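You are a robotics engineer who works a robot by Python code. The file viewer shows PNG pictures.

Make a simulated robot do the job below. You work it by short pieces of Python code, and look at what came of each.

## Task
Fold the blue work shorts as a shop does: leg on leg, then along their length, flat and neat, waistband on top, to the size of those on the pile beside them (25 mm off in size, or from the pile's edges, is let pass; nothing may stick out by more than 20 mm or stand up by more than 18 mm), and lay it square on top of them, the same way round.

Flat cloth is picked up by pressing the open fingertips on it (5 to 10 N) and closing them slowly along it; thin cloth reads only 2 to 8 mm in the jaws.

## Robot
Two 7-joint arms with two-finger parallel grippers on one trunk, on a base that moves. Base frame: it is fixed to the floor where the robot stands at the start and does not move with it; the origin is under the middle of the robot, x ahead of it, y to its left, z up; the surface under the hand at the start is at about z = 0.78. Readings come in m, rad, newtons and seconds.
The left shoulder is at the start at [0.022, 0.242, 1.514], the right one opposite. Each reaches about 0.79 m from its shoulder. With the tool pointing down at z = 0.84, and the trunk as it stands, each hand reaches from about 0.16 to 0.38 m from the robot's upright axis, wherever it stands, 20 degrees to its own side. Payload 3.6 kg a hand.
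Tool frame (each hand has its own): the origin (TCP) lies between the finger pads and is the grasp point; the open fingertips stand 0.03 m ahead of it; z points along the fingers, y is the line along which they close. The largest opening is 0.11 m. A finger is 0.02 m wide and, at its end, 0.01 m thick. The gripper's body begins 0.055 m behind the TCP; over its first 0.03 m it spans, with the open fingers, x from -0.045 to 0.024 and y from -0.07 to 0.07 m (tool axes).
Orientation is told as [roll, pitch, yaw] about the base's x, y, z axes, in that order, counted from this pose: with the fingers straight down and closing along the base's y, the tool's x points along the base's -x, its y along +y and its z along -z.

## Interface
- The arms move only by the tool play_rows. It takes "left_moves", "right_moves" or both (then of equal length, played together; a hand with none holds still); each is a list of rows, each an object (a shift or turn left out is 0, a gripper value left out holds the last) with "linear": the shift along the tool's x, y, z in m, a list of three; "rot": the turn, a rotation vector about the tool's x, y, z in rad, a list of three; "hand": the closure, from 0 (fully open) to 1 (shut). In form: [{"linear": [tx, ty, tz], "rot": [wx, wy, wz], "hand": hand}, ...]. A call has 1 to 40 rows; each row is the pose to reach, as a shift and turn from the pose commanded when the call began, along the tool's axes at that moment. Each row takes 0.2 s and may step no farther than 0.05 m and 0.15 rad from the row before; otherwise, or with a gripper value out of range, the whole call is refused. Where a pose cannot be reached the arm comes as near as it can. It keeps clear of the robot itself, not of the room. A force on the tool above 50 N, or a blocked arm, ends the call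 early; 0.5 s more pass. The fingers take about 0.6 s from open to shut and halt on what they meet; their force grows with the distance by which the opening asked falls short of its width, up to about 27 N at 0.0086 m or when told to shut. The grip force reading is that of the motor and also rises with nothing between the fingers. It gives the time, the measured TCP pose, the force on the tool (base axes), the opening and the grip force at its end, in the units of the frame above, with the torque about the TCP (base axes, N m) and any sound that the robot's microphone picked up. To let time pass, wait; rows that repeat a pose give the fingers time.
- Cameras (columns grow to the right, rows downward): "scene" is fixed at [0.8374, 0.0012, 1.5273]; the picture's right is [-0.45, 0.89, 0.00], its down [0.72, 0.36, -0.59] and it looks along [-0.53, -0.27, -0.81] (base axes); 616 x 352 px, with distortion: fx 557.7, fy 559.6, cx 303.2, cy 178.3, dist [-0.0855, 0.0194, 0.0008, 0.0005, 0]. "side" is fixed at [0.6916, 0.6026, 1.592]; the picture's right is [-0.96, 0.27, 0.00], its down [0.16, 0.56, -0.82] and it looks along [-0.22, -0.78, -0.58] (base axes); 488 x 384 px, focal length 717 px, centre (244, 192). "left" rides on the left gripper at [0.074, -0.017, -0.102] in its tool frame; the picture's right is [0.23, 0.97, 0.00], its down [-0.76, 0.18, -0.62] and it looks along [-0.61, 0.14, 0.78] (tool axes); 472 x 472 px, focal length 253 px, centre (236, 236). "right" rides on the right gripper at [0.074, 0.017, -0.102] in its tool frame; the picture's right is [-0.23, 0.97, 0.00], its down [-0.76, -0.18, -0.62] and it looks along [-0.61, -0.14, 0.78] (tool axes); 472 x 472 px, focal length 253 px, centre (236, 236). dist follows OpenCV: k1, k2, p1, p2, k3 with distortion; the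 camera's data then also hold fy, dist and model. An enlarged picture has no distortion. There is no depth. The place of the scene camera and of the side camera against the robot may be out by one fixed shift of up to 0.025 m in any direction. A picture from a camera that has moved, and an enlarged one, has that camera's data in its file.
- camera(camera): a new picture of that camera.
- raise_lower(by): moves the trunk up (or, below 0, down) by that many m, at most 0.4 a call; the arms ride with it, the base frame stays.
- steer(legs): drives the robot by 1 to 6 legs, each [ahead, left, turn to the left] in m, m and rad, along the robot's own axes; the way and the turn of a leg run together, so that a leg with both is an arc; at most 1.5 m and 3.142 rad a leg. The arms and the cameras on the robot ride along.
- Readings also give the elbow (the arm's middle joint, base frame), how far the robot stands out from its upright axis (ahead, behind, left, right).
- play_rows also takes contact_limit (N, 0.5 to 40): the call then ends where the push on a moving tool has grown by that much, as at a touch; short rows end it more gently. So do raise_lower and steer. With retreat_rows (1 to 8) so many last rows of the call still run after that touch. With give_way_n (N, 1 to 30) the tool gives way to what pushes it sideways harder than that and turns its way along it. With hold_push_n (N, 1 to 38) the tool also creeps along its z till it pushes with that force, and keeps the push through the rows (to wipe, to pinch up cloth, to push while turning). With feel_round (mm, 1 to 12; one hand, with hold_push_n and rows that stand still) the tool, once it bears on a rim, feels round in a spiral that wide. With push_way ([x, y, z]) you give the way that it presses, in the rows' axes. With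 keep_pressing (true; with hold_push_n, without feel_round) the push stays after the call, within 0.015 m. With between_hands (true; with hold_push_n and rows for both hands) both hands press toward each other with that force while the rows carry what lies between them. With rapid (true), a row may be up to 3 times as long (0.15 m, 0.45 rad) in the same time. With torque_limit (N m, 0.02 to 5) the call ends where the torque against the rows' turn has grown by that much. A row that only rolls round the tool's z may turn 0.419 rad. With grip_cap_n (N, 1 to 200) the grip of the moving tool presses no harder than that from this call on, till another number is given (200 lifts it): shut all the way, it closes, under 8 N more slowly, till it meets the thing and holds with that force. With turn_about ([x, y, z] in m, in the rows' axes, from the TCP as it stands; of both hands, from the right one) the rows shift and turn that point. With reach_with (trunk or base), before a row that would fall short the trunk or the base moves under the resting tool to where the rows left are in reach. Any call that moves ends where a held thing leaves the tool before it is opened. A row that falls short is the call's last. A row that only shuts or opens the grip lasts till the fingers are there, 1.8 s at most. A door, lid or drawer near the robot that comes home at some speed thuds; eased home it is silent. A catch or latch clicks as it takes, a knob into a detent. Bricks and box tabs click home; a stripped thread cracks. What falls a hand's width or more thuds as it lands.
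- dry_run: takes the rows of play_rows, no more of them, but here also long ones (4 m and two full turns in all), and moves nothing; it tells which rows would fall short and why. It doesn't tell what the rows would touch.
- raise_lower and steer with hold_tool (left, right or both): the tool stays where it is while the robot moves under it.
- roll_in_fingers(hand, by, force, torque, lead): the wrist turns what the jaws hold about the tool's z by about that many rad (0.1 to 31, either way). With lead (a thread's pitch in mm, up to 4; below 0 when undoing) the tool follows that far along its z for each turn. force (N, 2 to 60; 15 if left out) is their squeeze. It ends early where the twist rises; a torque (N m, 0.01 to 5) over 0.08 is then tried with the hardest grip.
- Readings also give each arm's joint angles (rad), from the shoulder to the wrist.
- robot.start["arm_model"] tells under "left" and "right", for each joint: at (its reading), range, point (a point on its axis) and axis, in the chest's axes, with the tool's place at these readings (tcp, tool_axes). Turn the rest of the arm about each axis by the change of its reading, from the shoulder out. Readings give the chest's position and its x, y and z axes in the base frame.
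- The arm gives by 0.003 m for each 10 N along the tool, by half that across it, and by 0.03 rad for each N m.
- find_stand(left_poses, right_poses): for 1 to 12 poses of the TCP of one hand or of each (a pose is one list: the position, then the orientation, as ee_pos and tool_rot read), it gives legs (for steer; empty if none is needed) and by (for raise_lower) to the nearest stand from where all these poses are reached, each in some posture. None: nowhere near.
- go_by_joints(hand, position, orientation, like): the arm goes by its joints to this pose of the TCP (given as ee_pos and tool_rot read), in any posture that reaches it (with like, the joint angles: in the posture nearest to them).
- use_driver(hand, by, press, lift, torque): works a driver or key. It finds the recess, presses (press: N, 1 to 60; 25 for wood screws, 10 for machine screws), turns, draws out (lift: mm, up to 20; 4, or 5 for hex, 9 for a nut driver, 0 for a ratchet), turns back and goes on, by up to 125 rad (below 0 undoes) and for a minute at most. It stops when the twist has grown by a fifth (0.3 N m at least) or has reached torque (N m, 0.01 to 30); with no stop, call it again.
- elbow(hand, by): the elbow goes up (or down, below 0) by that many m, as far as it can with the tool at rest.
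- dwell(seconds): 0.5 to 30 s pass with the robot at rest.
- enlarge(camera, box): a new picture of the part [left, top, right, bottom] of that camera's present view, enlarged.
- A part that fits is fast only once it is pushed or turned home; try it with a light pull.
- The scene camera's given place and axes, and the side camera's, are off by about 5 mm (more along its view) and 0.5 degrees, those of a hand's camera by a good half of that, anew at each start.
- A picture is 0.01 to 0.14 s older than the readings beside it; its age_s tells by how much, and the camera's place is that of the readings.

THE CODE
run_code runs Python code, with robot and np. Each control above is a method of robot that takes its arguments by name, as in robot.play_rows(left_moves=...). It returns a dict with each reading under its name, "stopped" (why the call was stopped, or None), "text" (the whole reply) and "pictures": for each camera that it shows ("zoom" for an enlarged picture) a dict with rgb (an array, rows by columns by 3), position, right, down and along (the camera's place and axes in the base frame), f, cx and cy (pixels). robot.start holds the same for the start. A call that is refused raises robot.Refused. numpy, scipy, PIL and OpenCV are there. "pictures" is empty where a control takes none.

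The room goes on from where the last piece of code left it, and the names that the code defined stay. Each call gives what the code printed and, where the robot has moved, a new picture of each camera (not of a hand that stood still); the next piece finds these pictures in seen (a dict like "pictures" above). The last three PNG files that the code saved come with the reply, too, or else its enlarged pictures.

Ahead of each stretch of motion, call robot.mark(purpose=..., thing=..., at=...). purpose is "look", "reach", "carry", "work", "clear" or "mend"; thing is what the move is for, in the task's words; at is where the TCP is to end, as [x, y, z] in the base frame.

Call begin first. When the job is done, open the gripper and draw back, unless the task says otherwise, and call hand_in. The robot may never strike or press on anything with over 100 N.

Request:
begin()

```text
The code runs in /workdir/runs/start0.
t: 0.0
left_ee_pos: [0.3466, -0.0392, 1.1257]
left_tool_rot: [-0.005, -0.007, -0.004]
left_contact_force: [0.0, 0.0, 0.0]
left_wrist_torque: [0.0, 0.0, 0.0]
left_gripper_width: 0.11
left_finger_force: 0.1
left_joint angles: [0.414, -0.152, -0.812, 1.545, 1.173, -2.478, 1.841]
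left_elbow: [0.161, 0.1741, 1.2421]
right_ee_pos: [0.3722, -0.3971, 1.0124]
right_tool_rot: [-0.004, -0.002, 0.009]
right_contact_force: [0.0, 0.0, 0.0]
right_wrist_torque: [0.0, 0.0, 0.0]
right_gripper_width: 0.11
right_finger_force: 0.2
right_joint angles: [1.072, 0.976, -1.913, 1.419, 1.573, -0.923, 0.833]
right_elbow: [0.1898, -0.485, 1.4101]
trunk travel left (down, up): [-0.627, 0.136]
robot x, y, heading: [0.0015, 0.0004, 0.003]
stands out: [0.43, 0.27, 0.3, 0.56]
chest position: [0.0021, -0.0002, 1.5141]
chest axes: [[1.0, 0.0, -0.0048], [0.0, 1.0, 0.0002], [0.0048, -0.0002, 1.0]]
at 0 s; pictures: scene, right, left, side
```

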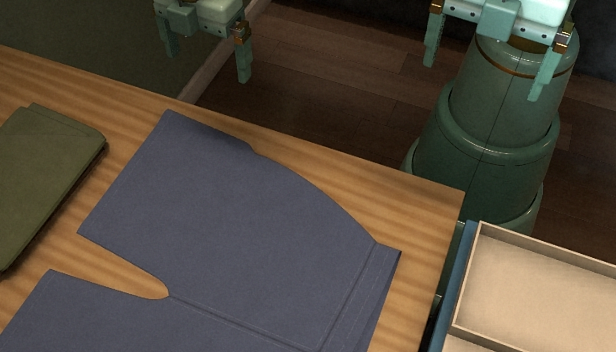

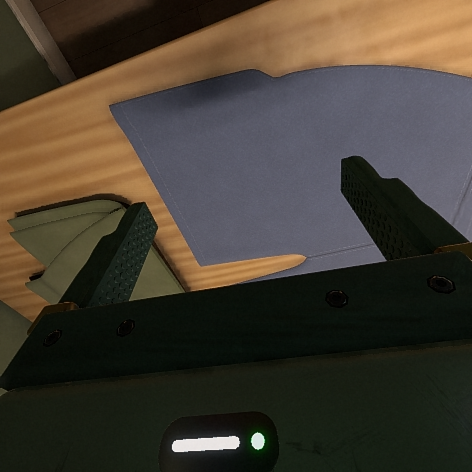

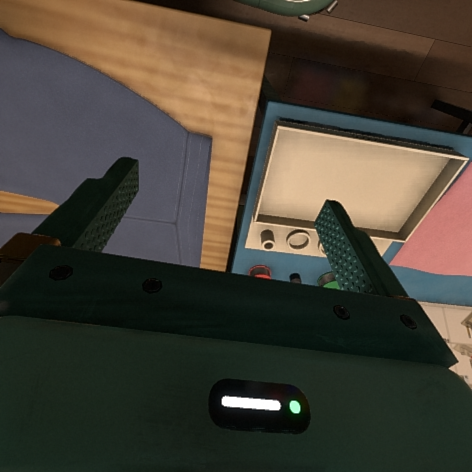

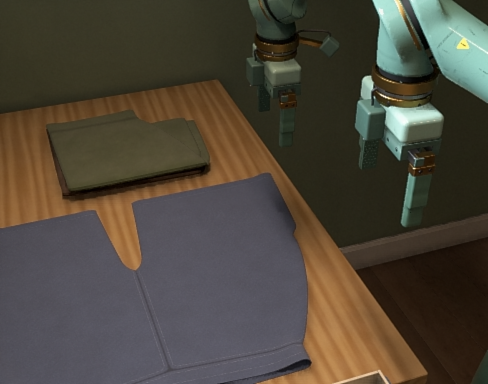

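```python
import numpy as np, cv2, json
from PIL import Image
print(robot.start.keys())
for k,v in robot.start['pictures'].items():
    print(k, {a:(b if a!='rgb' else b.shape) for a,b in v.items()})
print(robot.start['arm_model'])
print(robot.start['text'])
for k in ['scene','side']:
    im=Image.fromarray(robot.start['pictures'][k]['rgb'])
    im.resize((im.width*3,im.height*3),Image.LANCZOS).save(f'{k}_big.png')
```

```text
dict_keys(['stopped', 'text', 't', 'left_ee_pos', 'left_tool_rot', 'left_contact_force', 'left_wrist_torque', 'left_gripper_width', 'left_finger_force', 'left_joint angles', 'left_elbow', 'right_ee_pos', 'right_tool_rot', 'right_contact_force', 'right_wrist_torque', 'right_gripper_width', 'right_finger_force', 'right_joint angles', 'right_elbow', 'trunk travel left (down, up)', 'robot x, y, heading', 'stands out', 'chest position', 'chest axes', 'pictures', 'arm_model'])
scene {'position': array([8.3740e-01, 1.2000e-03, 1.5273e+00]), 'right': array([-0.4506,  0.8927,  0.    ]), 'down': array([ 0.7202,  0.3636, -0.5909]), 'along': array([-0.5275, -0.2663, -0.8068]), 'f': 557.7, 'cx': 303.2, 'cy': 178.3, 'fy': 559.6, 'dist': array([-0.0855,  0.0194,  0.0008,  0.0005,  0.    ]), 'model': 'radial', 'age_s': 0.117, 'rgb': (352, 616, 3)}
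right {'position': array([ 0.2986, -0.3805,  1.1139]), 'right': array([ 0.2184,  0.9759, -0.0043]), 'down': array([ 0.7629, -0.168 ,  0.6243]), 'along': array([ 0.6085, -0.1396, -0.7812]), 'f': 253.1, 'cx': 236.0, 'cy': 236.0, 'age_s': 0.135, 'rgb': (472, 472, 3)}
left {'position': array([ 0.2718, -0.056 ,  1.2265]), 'right': array([-0.2245,  0.9744, -0.0082]), 'down': array([0.7584, 0.1801, 0.6265]), 'along': array([ 0.612 ,  0.1344, -0.7794]), 'f': 253.1, 'cx': 236.0, 'cy': 236.0, 'age_s': 0.119, 'rgb': (472, 472, 3)}
side {'position': array([0.6916, 0.6026, 1.592 ]), 'right': array([-0.9621,  0.2727,  0.    ]), 'down': array([ 0.1577,  0.5565, -0.8157]), 'along': array([-0.2225, -0.7848, -0.5784]), 'f': 716.6, 'cx': 244.0, 'cy': 192.0, 'age_s': 0.102, 'rgb': (384, 488, 3)}
{'left': {'at': [0.41277, -0.15167, -0.81105, 1.54409, 1.17373, -2.47907, 1.84185], 'range': [[-1.15192, 2.96706], [-0.40143, 2.56563], [-2.56563, 2.56563], [0.03491, 2.51327], [-2.86234, 2.86234], [-2.86234, 2.86234], [-3.00197, 3.00197]], 'point': [[0.0195, 0.174, 0.0002], [0.0195, 0.242, 0.0002], [0.0567, 0.2279, -0.0845], [0.1604, 0.1739, -0.2713], [0.2266, 0.1037, -0.2654], [0.3435, -0.0374, -0.1963], [0.3442, -0.0377, -0.2513]], 'axis': [[0.0, -1.0, 0.0002], [0.9159, 0.0001, 0.4015], [-0.3969, 0.1513, 0.9053], [-0.7058, -0.6808, -0.1956], [-0.5971, 0.7204, -0.3528], [-0.8394, 0.2379, 0.4887], [-0.0119, 0.0064, 0.9999]], 'slides': [False, False, False, False, False, False, False], 'tcp': [0.3458, -0.0386, -0.3863], 'tool_axes': [[-0.9999, 0.0033, -0.0119], [0.0034, 1.0, -0.0064], [0.0119, -0.0064, -0.9999]]}, 'right': {'at': [1.07163, 0.97546, -1.91271, 1.41983, 1.57254, -0.92293, 0.83287], 'range': [[-1.15192, 2.96706], [-0.40143, 2.56563], [-2.56563, 2.56563], [0.03491, 2.51327], [-2.86234, 2.86234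], [-2.86234, 2.86234], [-3.00197, 3.00197]], 'point': [[0.0195, -0.1733, 0.0003], [0.0195, -0.2414, 0.0003], [0.0656, -0.3189, -0.0248], [0.1884, -0.4843, -0.1028], [0.2549, -0.4739, -0.1722], [0.371, -0.396, -0.3093], [0.3714, -0.3962, -0.3643]], 'axis': [[0.0, -1.0, 0.0002], [-0.4785, -0.0002, -0.8781], [0.4924, -0.828, -0.2681], [0.6945, 0.1881, 0.6945], [0.5927, 0.3976, -0.7004], [0.6486, -0.5791, -0.4939], [0.0063, -0.0037, -1.0]], 'slides': [False, False, False, False, False, False, False], 'tcp': [0.3722, -0.3967, -0.4993], 'tool_axes': [[-0.9999, -0.0083, -0.0063], [-0.0082, 1.0, -0.0038], [0.0063, -0.0037, -1.0]]}}
t: 0.0
left_ee_pos: [0.3466, -0.0392, 1.1257]
left_tool_rot: [-0.005, -0.007, -0.004]
left_contact_force: [0.0, 0.0, 0.0]
left_wrist_torque: [0.0, 0.0, 0.0]
left_gripper_width: 0.11
left_finger_force: 0.1
left_joint angles: [0.414, -0.152, -0.812, 1.545, 1.173, -2.478, 1.841]
left_elbow: [0.161, 0.1741, 1.2421]
right_ee_pos: [0.3722, -0.3971, 1.0124]
right_tool_rot: [-0.004, -0.002, 0.009]
right_contact_force: [0.0, 0.0, 0.0]
right_wrist_torque: [0.0, 0.0, 0.0]
right_gripper_width: 0.11
right_finger_force: 0.2
right_joint angles: [1.072, 0.976, -1.913, 1.419, 1.573, -0.923, 0.833]
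right_elbow: [0.1898, -0.485, 1.4101]
trunk travel left (down, up): [-0.627, 0.136]
robot x, y, heading: [0.0015, 0.0004, 0.003]
stands out: [0.43, 0.27, 0.3, 0.56]
chest position: [0.0021, -0.0002, 1.5141]
chest axes: [[1.0, 0.0, -0.0048], [0.0, 1.0, 0.0002], [0.0048, -0.0002, 1.0]]
at 0 s; pictures: scene_big.png, side_big.png
```

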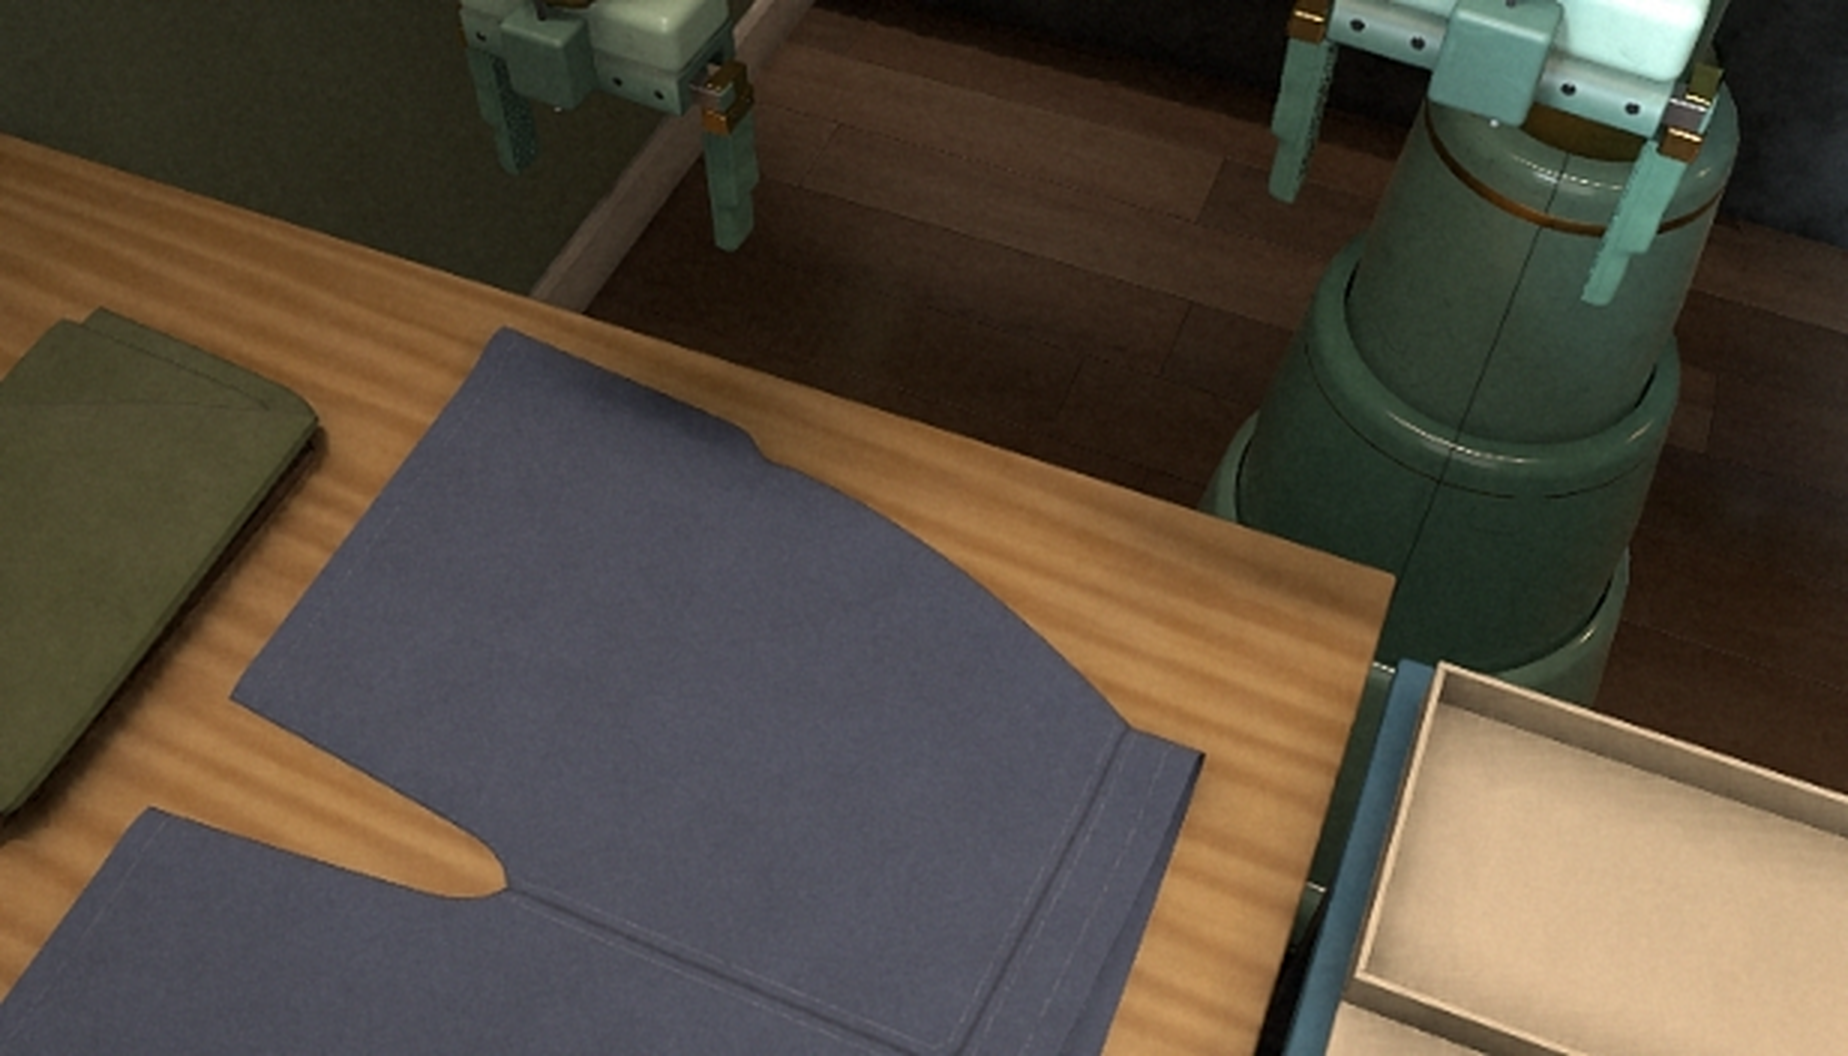

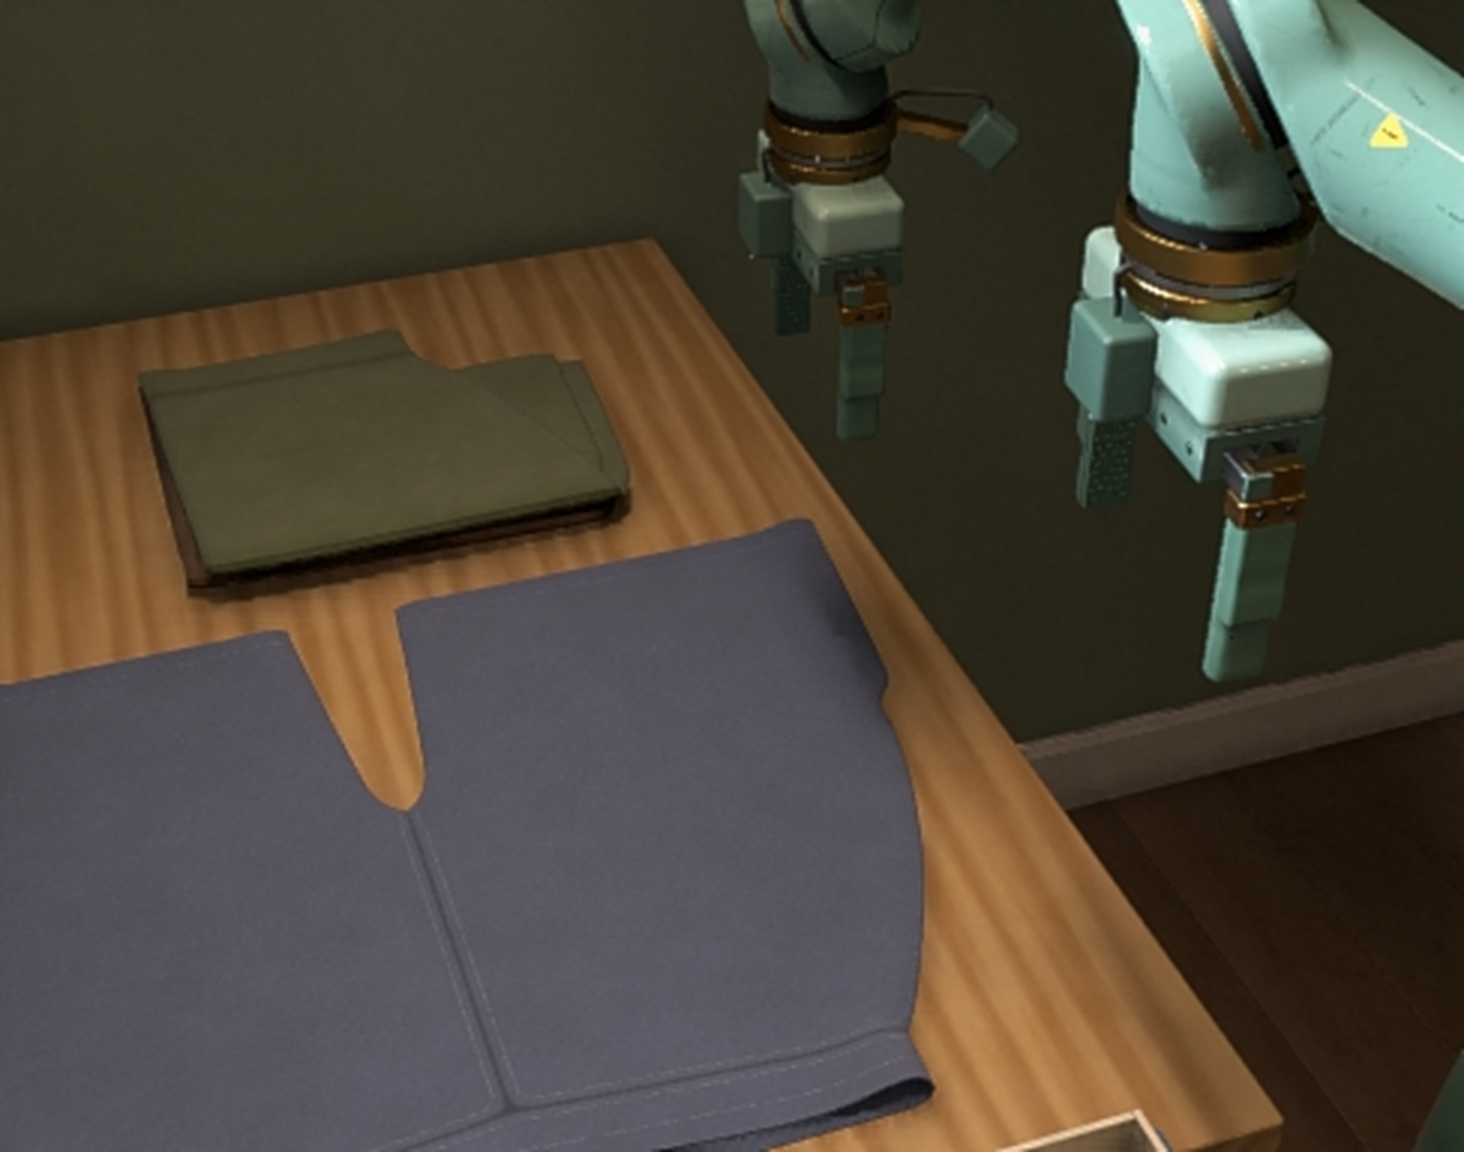

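```python
def proj(cam,P):
    P=np.asarray(P,float); d=P-np.array(cam['position'])
    x=d@np.array(cam['right']); y=d@np.array(cam['down']); z=d@np.array(cam['along'])
    x=x/z; y=y/z
    if 'dist' in cam and cam['dist'] is not None:
        k1,k2,p1,p2,k3=cam['dist']; r2=x*x+y*y
        f=1+k1*r2+k2*r2**2+k3*r2**3
        x,y=x*f+2*p1*x*y+p2*(r2+2*x*x), y*f+p1*(r2+2*y*y)+2*p2*x*y
    u=cam['f']*x+cam['cx']; v=cam.get('fy',cam['f'])*y+cam['cy']
    return np.stack([np.where(z>0,u,-1e4),np.where(z>0,v,-1e4)],-1)
def ray(cam,uv):
    u,v=uv
    x=(u-cam['cx'])/cam['f']; y=(v-cam['cy'])/cam.get('fy',cam['f'])
    if 'dist' in cam and cam['dist'] is not None:
        K=np.array([[cam['f'],0,cam['cx']],[0,cam.get('fy',cam['f']),cam['cy']],[0,0,1]])
        x,y=cv2.undistortPoints(np.array([[[u,v]]],float),K,np.array(cam['dist']))[0,0]
    d=x*np.array(cam['right'])+y*np.array(cam['down'])+np.array(cam['along'])
    return np.array(cam['position']),d/np.linalg.norm(d)
def onz(cam,uv,z=0.78):
    o,d=ray(cam,uv); return o+d*(z-o[2])/d[2]
def tri(obs):
    A=np.zeros((3,3));b=np.zeros(3)
    rs=[ray(c,uv) for c,uv in obs]
    for o,d in rs:
        M=np.eye(3)-np.outer(d,d);A+=M;b+=M@o
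    p=np.linalg.solve(A,b)
    return p,[np.linalg.norm(np.cross(p-o,d)) for o,d in rs]
def top(cam,z=0.78,xr=(0.2,1.1),yr=(-1.1,0.1),res=0.001,grid=0.05,gain=1.0):
    # picture: up = +x, left = +y
    xs=np.arange(xr[1],xr[0],-res); ys=np.arange(yr[1],yr[0],-res)
    X,Y=np.meshgrid(xs,ys,indexing='ij')
    uv=proj(cam,np.stack([X,Y,np.full_like(X,z)],-1)).astype(np.float32)
    im=cv2.remap(np.ascontiguousarray(cam['rgb']),uv[...,0],uv[...,1],cv2.INTER_CUBIC)
    im=np.clip(im.astype(float)*gain,0,255).astype(np.uint8)
    if grid:
        ov=im.copy()
        for x in np.arange(np.ceil(xr[0]/grid)*grid,xr[1],grid):
            r=int(round((xr[1]-x)/res)); cv2.line(ov,(0,r),(im.shape[1],r),(255,255,255),1)
        for y in np.arange(np.ceil(yr[0]/grid)*grid,yr[1],grid):
            c=int(round((yr[1]-y)/res)); cv2.line(ov,(c,0),(c,im.shape[0]),(255,255,255),1)
        im=cv2.addWeighted(ov,0.2,im,0.8,0)
        for x in np.arange(np.ceil(xr[0]/grid)*grid,xr[1],grid):
            r=int(round((xr[1]-x)/res)); cv2.putText(im,f'{x:.2f}',(2,r-2),0,0.4,(255,255,0),1)
        for y in np.arange(np.ceil(yr[0]/grid)*grid,yr[1],grid):
            c=int(round((yr[1]-y)/res)); cv2.putText(im,f'{y:.2f}',(c+1,12),0,0.38,(0,255,255),1)
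    return im
def save(n,im): Image.fromarray(im).save(n)
S0=robot.start['pictures']
save('t_scene.png',top(S0['scene'],gain=1.3)); save('t_side.png',top(S0['side'],gain=1.3)); save('t_right.png',top(S0['right'],gain=1.3))
```

```text
at 0 s; pictures: t_scene.png, t_side.png, t_right.png
```

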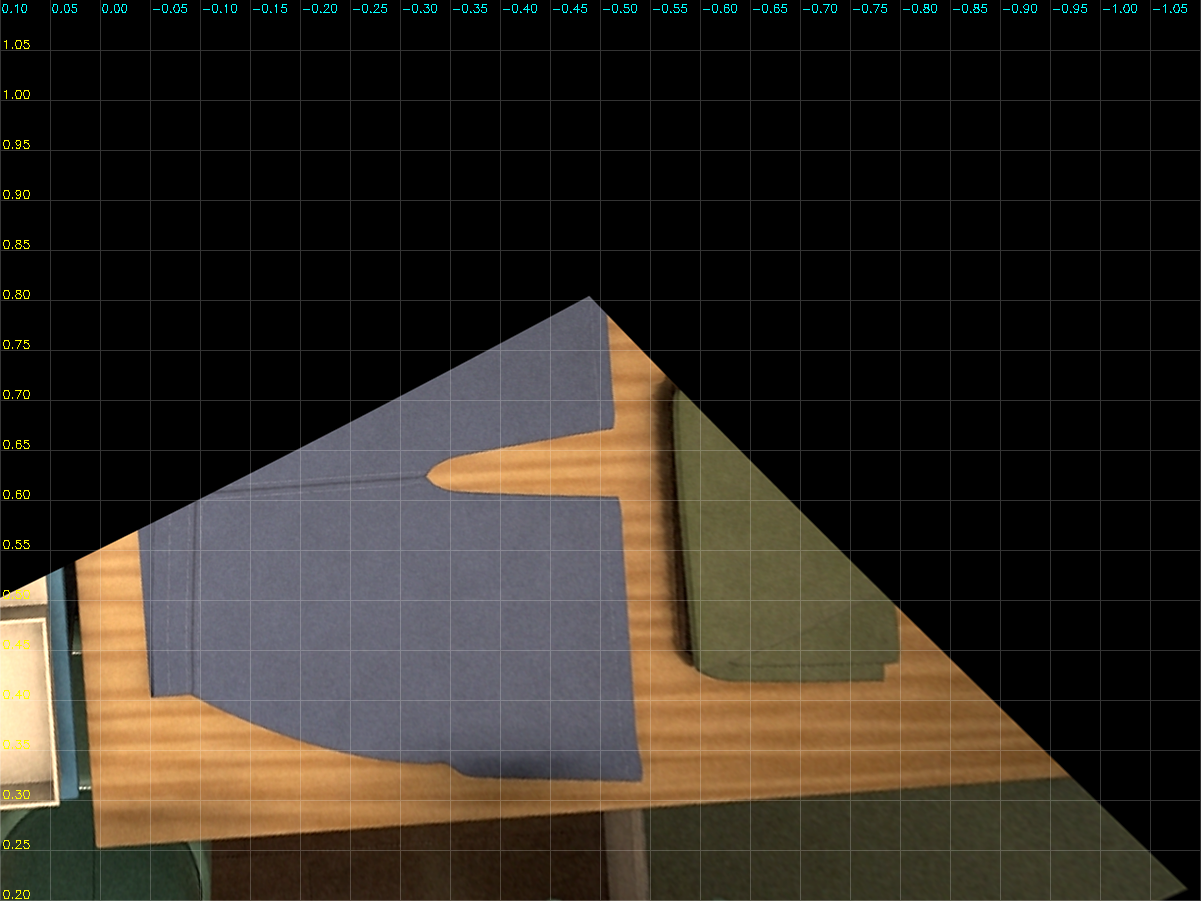

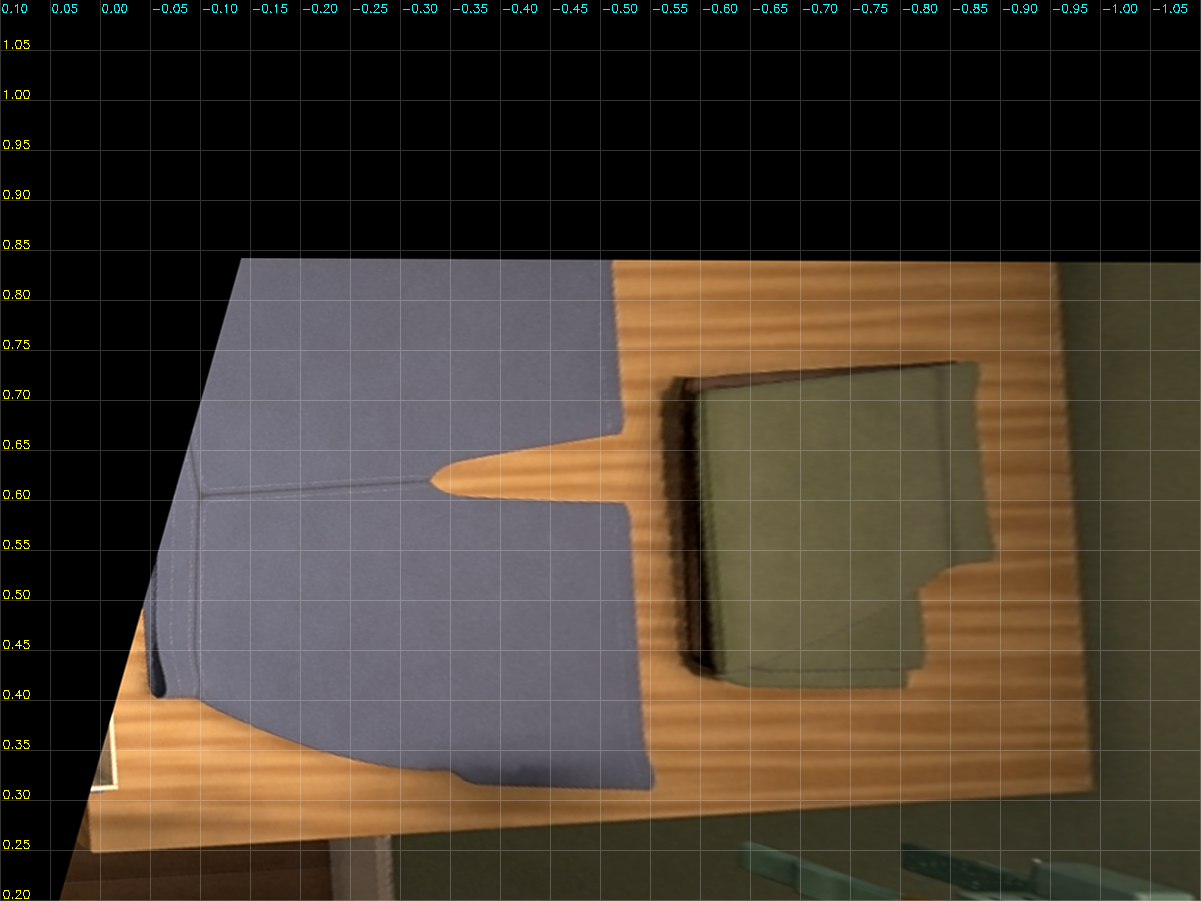

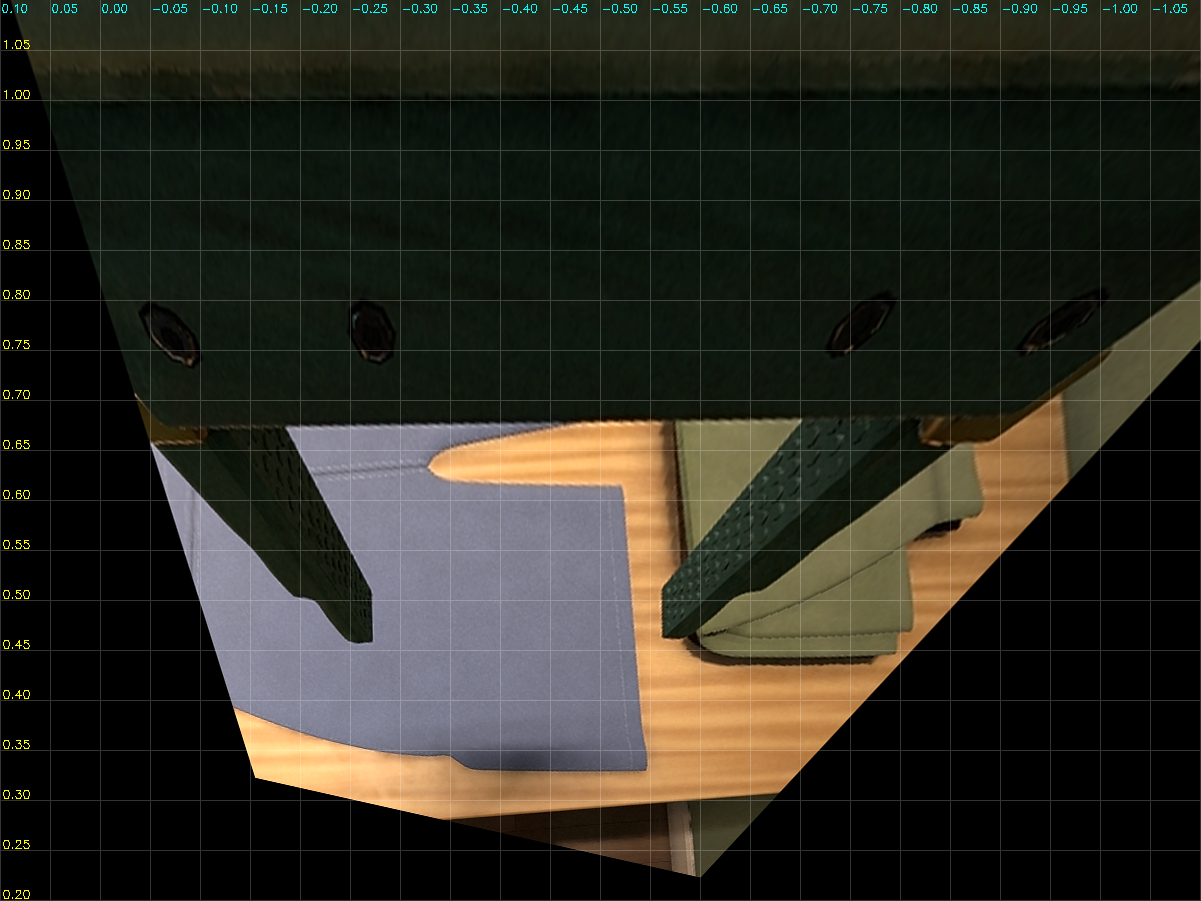

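```python
z1=robot.enlarge(camera='side',box=[35,95,225,210])['pictures']['zoom']
z2=robot.enlarge(camera='scene',box=[0,85,130,290])['pictures']['zoom']
z3=robot.enlarge(camera='right',box=[0,180,200,330])['pictures']['zoom']
for i,z in enumerate([z1,z2,z3]):
    print({a:(b if a!='rgb' else b.shape) for a,b in z.items()})
    im=(255*(z['rgb']/255.)**0.6).astype(np.uint8)
    im=Image.fromarray(im); im.resize((im.width*2,im.height*2),Image.LANCZOS).save(f'z{i}.png')
```

```text
{'position': array([0.6916, 0.6026, 1.592 ]), 'right': array([-0.9621,  0.2727,  0.    ]), 'down': array([ 0.1577,  0.5565, -0.8157]), 'along': array([-0.2225, -0.7848, -0.5784]), 'f': 1840.4, 'cx': 536.8, 'cy': 293.5, 'age_s': 0.102, 'rgb': (384, 488, 3)}
{'position': array([8.3740e-01, 1.2000e-03, 1.5273e+00]), 'right': array([-0.4506,  0.8927,  0.    ]), 'down': array([ 0.7202,  0.3636, -0.5909]), 'along': array([-0.5275, -0.2663, -0.8068]), 'f': 936.2, 'cx': 544.2, 'cy': 160.8, 'age_s': 0.117, 'rgb': (353, 616, 3)}
{'position': array([ 0.2986, -0.3805,  1.1139]), 'right': array([ 0.2184,  0.9759, -0.0043]), 'down': array([ 0.7629, -0.168 ,  0.6243]), 'along': array([ 0.6085, -0.1396, -0.7812]), 'f': 597.2, 'cx': 557.0, 'cy': 191.2, 'age_s': 0.135, 'rgb': (472, 472, 3)}
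at 0 s; pictures: z0.png, z1.png, z2.png
```

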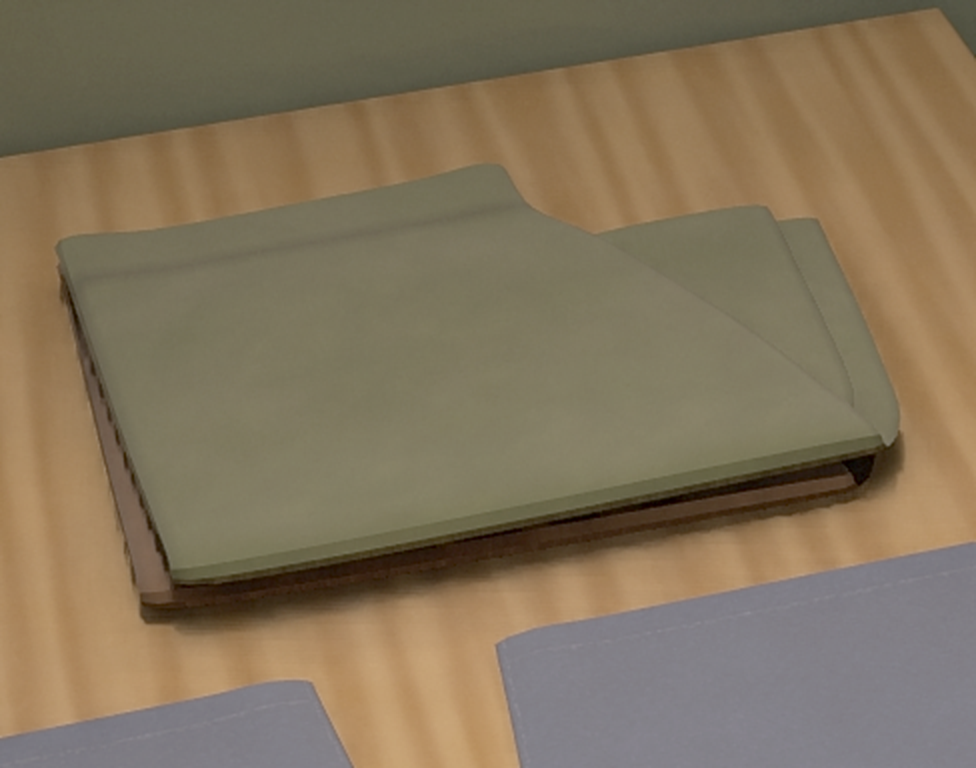

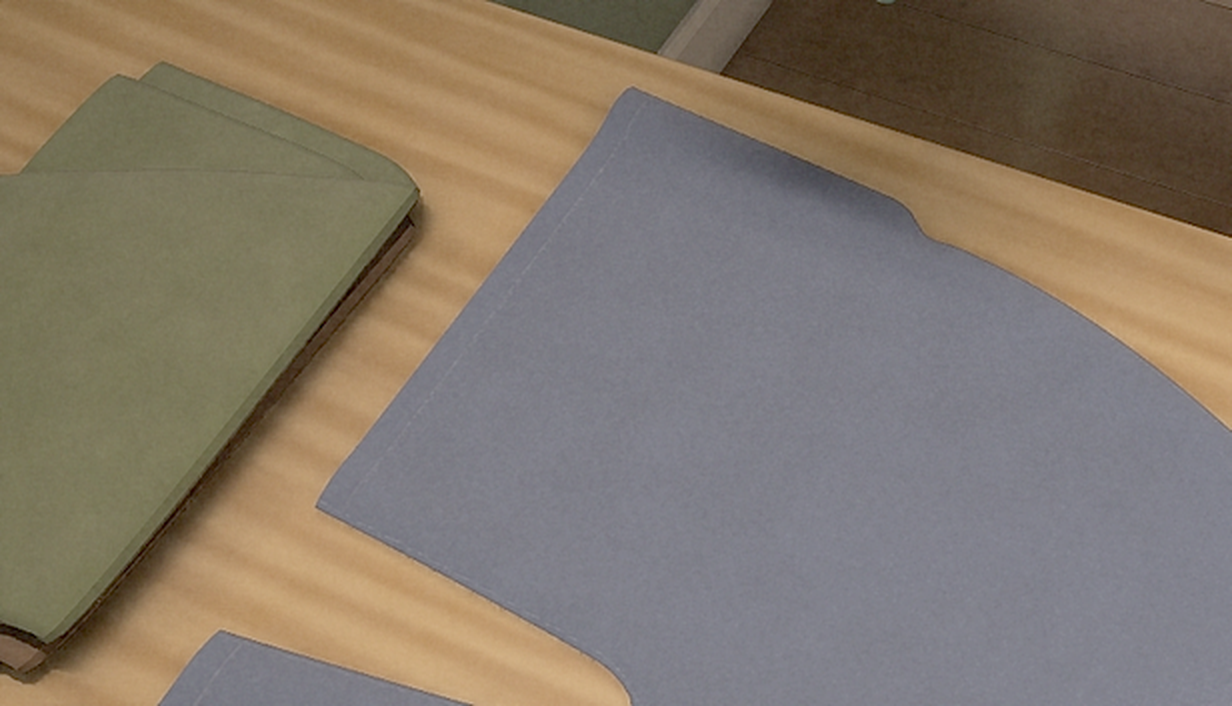

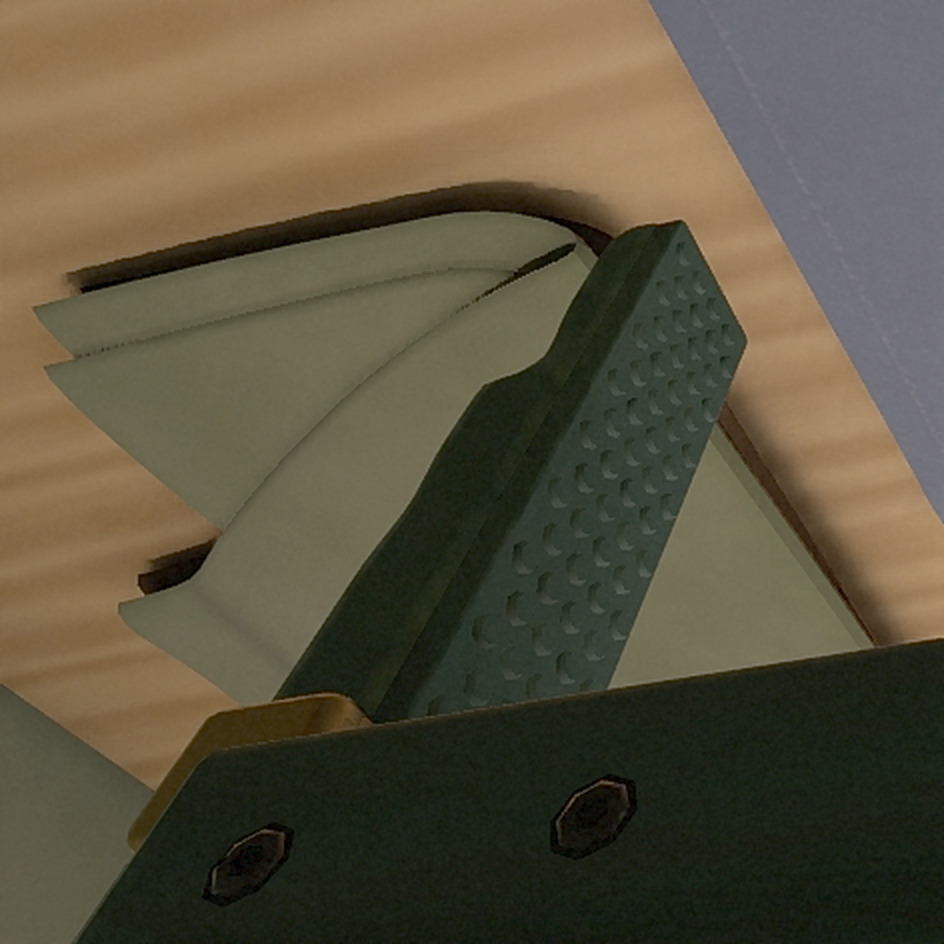

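```python
def fs(L=None,R=None):
    kw={}
    if L: kw['left_poses']=L
    if R: kw['right_poses']=R
    try:
        r=robot.find_stand(**kw)
        return r['text'] if isinstance(r,dict) else r
    except Exception as e: return repr(e)
for x in [0.5,0.6,0.7,0.8,0.9,0.95]:
    print(x, fs(R=[[x,-0.45,0.81,0,0,0]]))
for x in [0.8,0.9,0.95]:
    print(x,'tilt', fs(R=[[x,-0.45,0.81,0,-0.6,0]]))
print(fs(L=[[0.77,-0.07,0.81,0,0,0],[0.43,-0.09,0.81,0,0,0]],R=[[0.9,-0.45,0.81,0,0,0],[0.36,-0.5,0.81,0,0,0]]))
save('t_left.png',top(S0['left'],xr=(0.0,1.1),yr=(-0.6,0.7),gain=1.2))
im=Image.fromarray((255*(S0['left']['rgb']/255.)**0.6).astype(np.uint8)); im.resize((1200,1200),Image.LANCZOS).save('l.png')
```

```text
0.5 legs: []
by: -0.4
0.6 legs: []
by: -0.6
0.7 legs: [[0.15, -0.3, 0.0]]
by: -0.4
0.8 legs: [[0.15, -0.3, 0.0], [0.0, 0.0, 0.524]]
by: -0.4
0.9 legs: [[0.15, -0.3, 0.0], [0.0, 0.0, 0.524]]
by: -0.4
0.95 legs: None
by: None
0.8 tilt legs: [[0.15, -0.3, 0.0]]
by: -0.4
0.9 tilt legs: [[0.15, -0.3, 0.0], [0.0, 0.0, 0.524]]
by: -0.4
0.95 tilt legs: [[0.15, -0.3, 0.0], [0.0, 0.0, 0.524]]
by: -0.4
legs: None
by: None
at 0 s; pictures: scene, side, t_left.png, l.png
```

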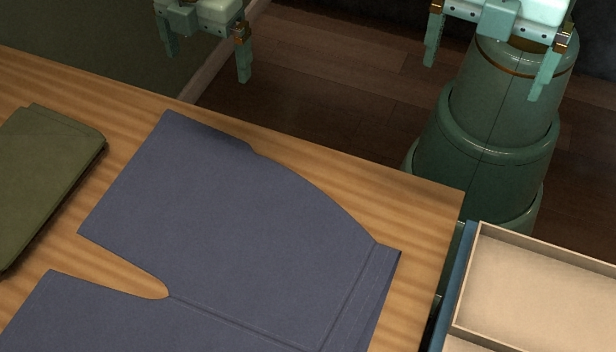

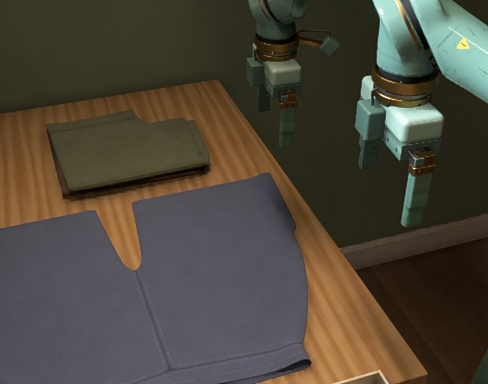

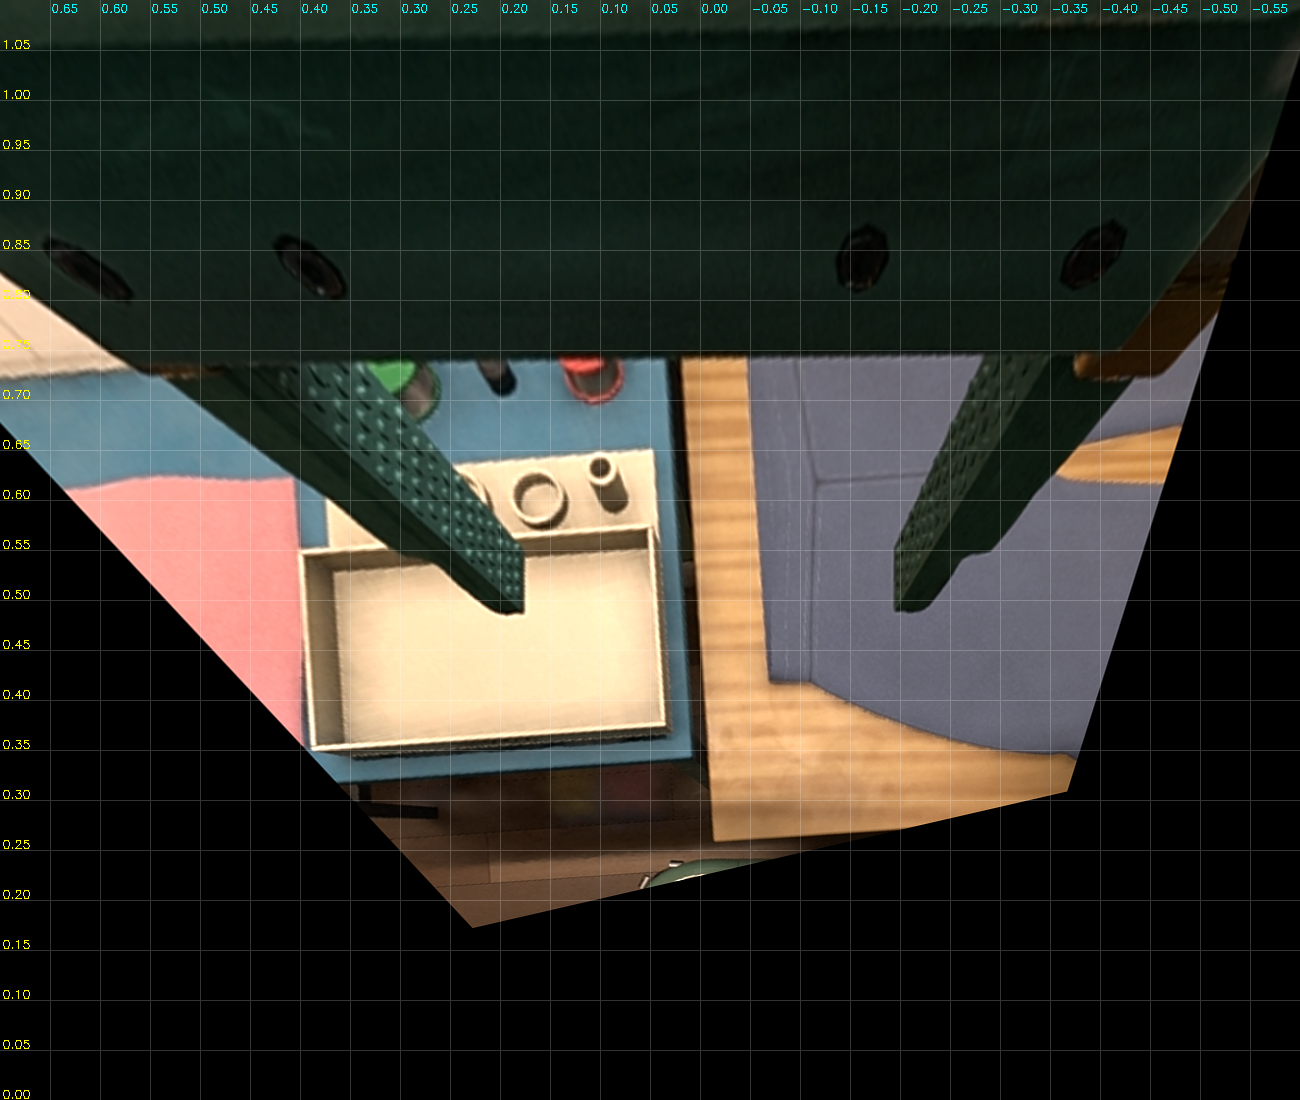

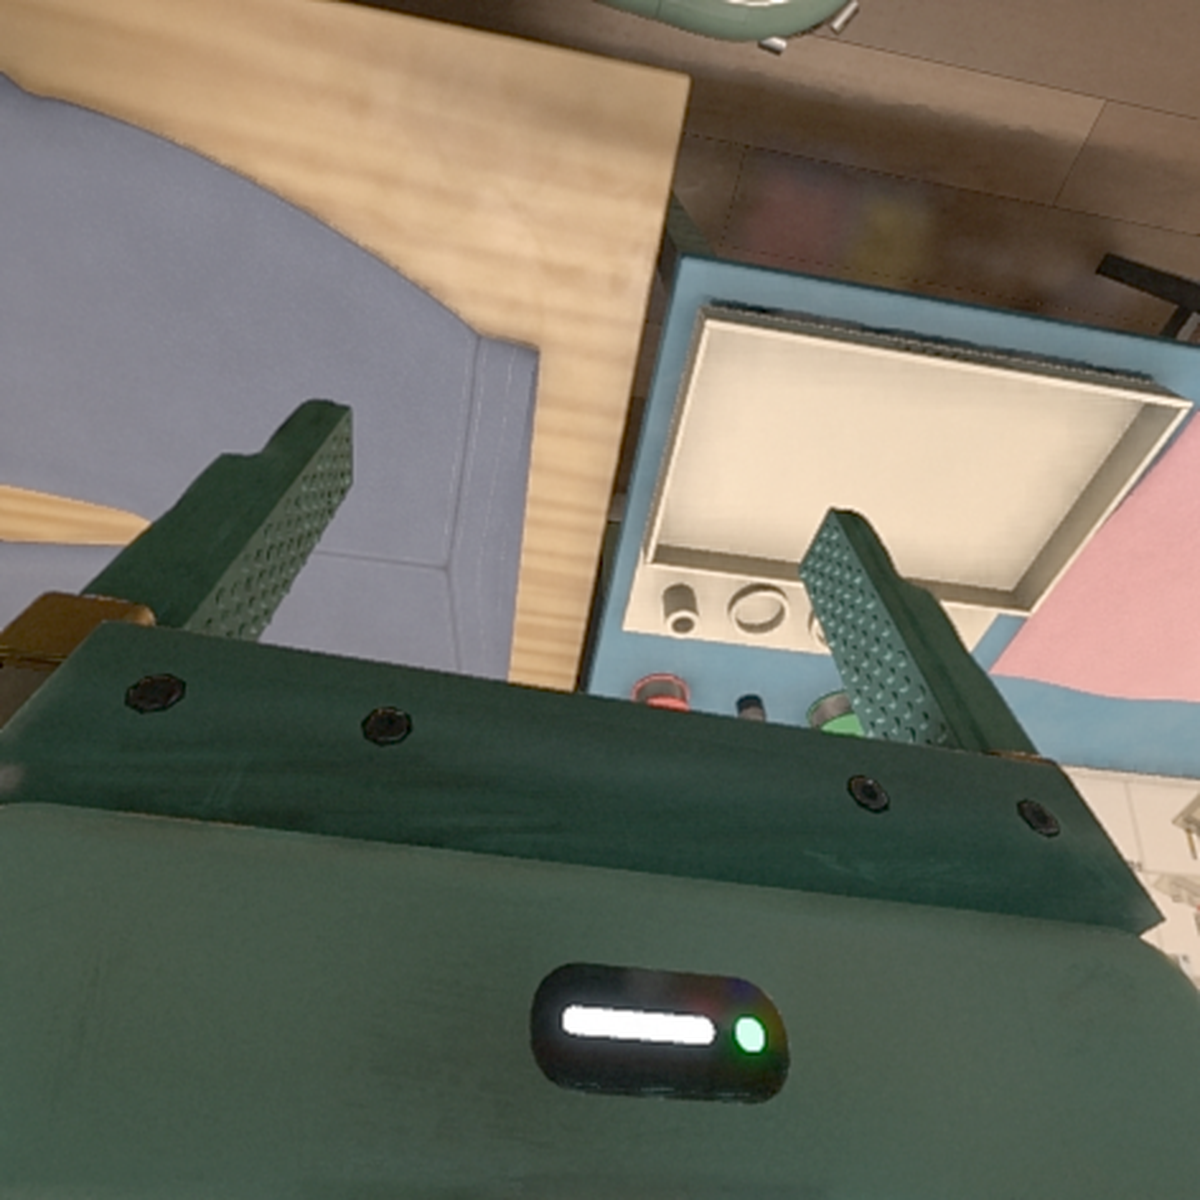

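```python
zs={}
zs['col']=robot.enlarge(camera='scene',box=[380,0,616,260])['pictures']['zoom']
zs['waist']=robot.enlarge(camera='side',box=[200,300,330,384])['pictures']['zoom']
zs['waistL']=robot.enlarge(camera='left',box=[120,100,260,280])['pictures']['zoom']
for k,z in zs.items():
    im=(255*(z['rgb']/255.)**0.6).astype(np.uint8)
    im=Image.fromarray(im); im.resize((im.width*2,im.height*2),Image.LANCZOS).save(f'z_{k}.png')
sc,sd,rc,lc=S0['scene'],S0['side'],S0['right'],S0['left']
pts={'crotch':[(sc,(507/3,888/3)),(sd,(407/3,810/3)),(rc,(305.5,257.5))],
'nearhem_in':[(sc,(231/3,696/3)),(sd,(397/3,609/3)),(rc,(200.5,266))],
'nearhem_out':[(sc,(503/3,326/3)),(sd,(809/3,519/3)),(rc,(109,105.5))],
'farhem_in':[(sc,(151/3,807/3)),(sd,(287/3,631/3))],
'waist_near':[(sc,(1204/3,754/3)),(sd,(934/3,1090/3)),(lc,(538/1200*472,351/1200*472))],
'tablecorner':[(sc,(1395/3,576/3)),(sd,(1281/3,1119/3)),(lc,(690/1200*472,75/1200*472))],
'pile_hem_low':[(sc,(100/3,308/3)),(sd,(582/3,361/3)),(z3,(34/2,307/2))],
'pile_hem_up':[(sc,(64/3,320/3)),(sd,(553/3,354/3)),(z3,(45/2,367/2))],
'pile_waist_near':[(z1,(500/2,166/2)),(z3,(119/2,605/2))],
'pile_fold_near':[(z2,(418/2,188/2)),(z1,(882/2,437/2)),(z3,(577/2,243/2))],
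'pile_fold_far':[(z2,(45/2,643/2)),(z1,(175/2,580/2))],
}
for k,o in pts.items():
    o=[(c,(u-0.5,v-0.5)) for c,(u,v) in o]
    p,e=tri(o); print(k,p.round(4),np.round(e,4),[onz(c,uv)[:2].round(3).tolist() for c,uv in o])
```

```text
crotch [ 0.6237 -0.3267  0.7845] [0.0034 0.0041 0.0047] [[0.624, -0.325], [0.619, -0.33], [0.633, -0.329]]
nearhem_in [ 0.6012 -0.5144  0.7883] [0.0036 0.0045 0.0036] [[0.602, -0.518], [0.596, -0.524], [0.613, -0.521]]
nearhem_out [ 0.324  -0.5351  0.7924] [0.0034 0.0071 0.006 ] [[0.319, -0.541], [0.311, -0.551], [0.33, -0.545]]
farhem_in [ 0.6695 -0.5099  0.7853] [0.0035 0.0035] [[0.672, -0.512], [0.666, -0.52]]
waist_near [ 0.41   -0.0572  0.7882] [0.0066 0.0081 0.014 ] [[0.404, -0.051], [0.403, -0.056], [0.42, -0.07]]
tablecorner [ 0.2505 -0.0028  0.7731] [0.0064 0.0074 0.013 ] [[0.253, 0.003], [0.248, 0.007], [0.258, -0.014]]
pile_hem_low [ 0.4302 -0.7537  0.8097] [0.0058 0.0075 0.0032] [[0.42, -0.782], [0.412, -0.805], [0.447, -0.794]]
pile_hem_up [ 0.4494 -0.7636  0.8131] [0.0059 0.0073 0.0032] [[0.438, -0.796], [0.431, -0.821], [0.47, -0.81]]
pile_waist_near [ 0.5481 -0.813   0.8225] [0.0006 0.0006] [[0.54, -0.89], [0.585, -0.877]]
pile_fold_near [ 0.4426 -0.5734  0.8137] [0.0043 0.0064 0.0045] [[0.429, -0.598], [0.425, -0.622], [0.463, -0.6]]
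pile_fold_far [ 0.7118 -0.5603  0.8037] [0.0038 0.0038] [[0.712, -0.577], [0.709, -0.598]]
at 0 s; pictures: z_col.png, z_waist.png, z_waistL.png
```

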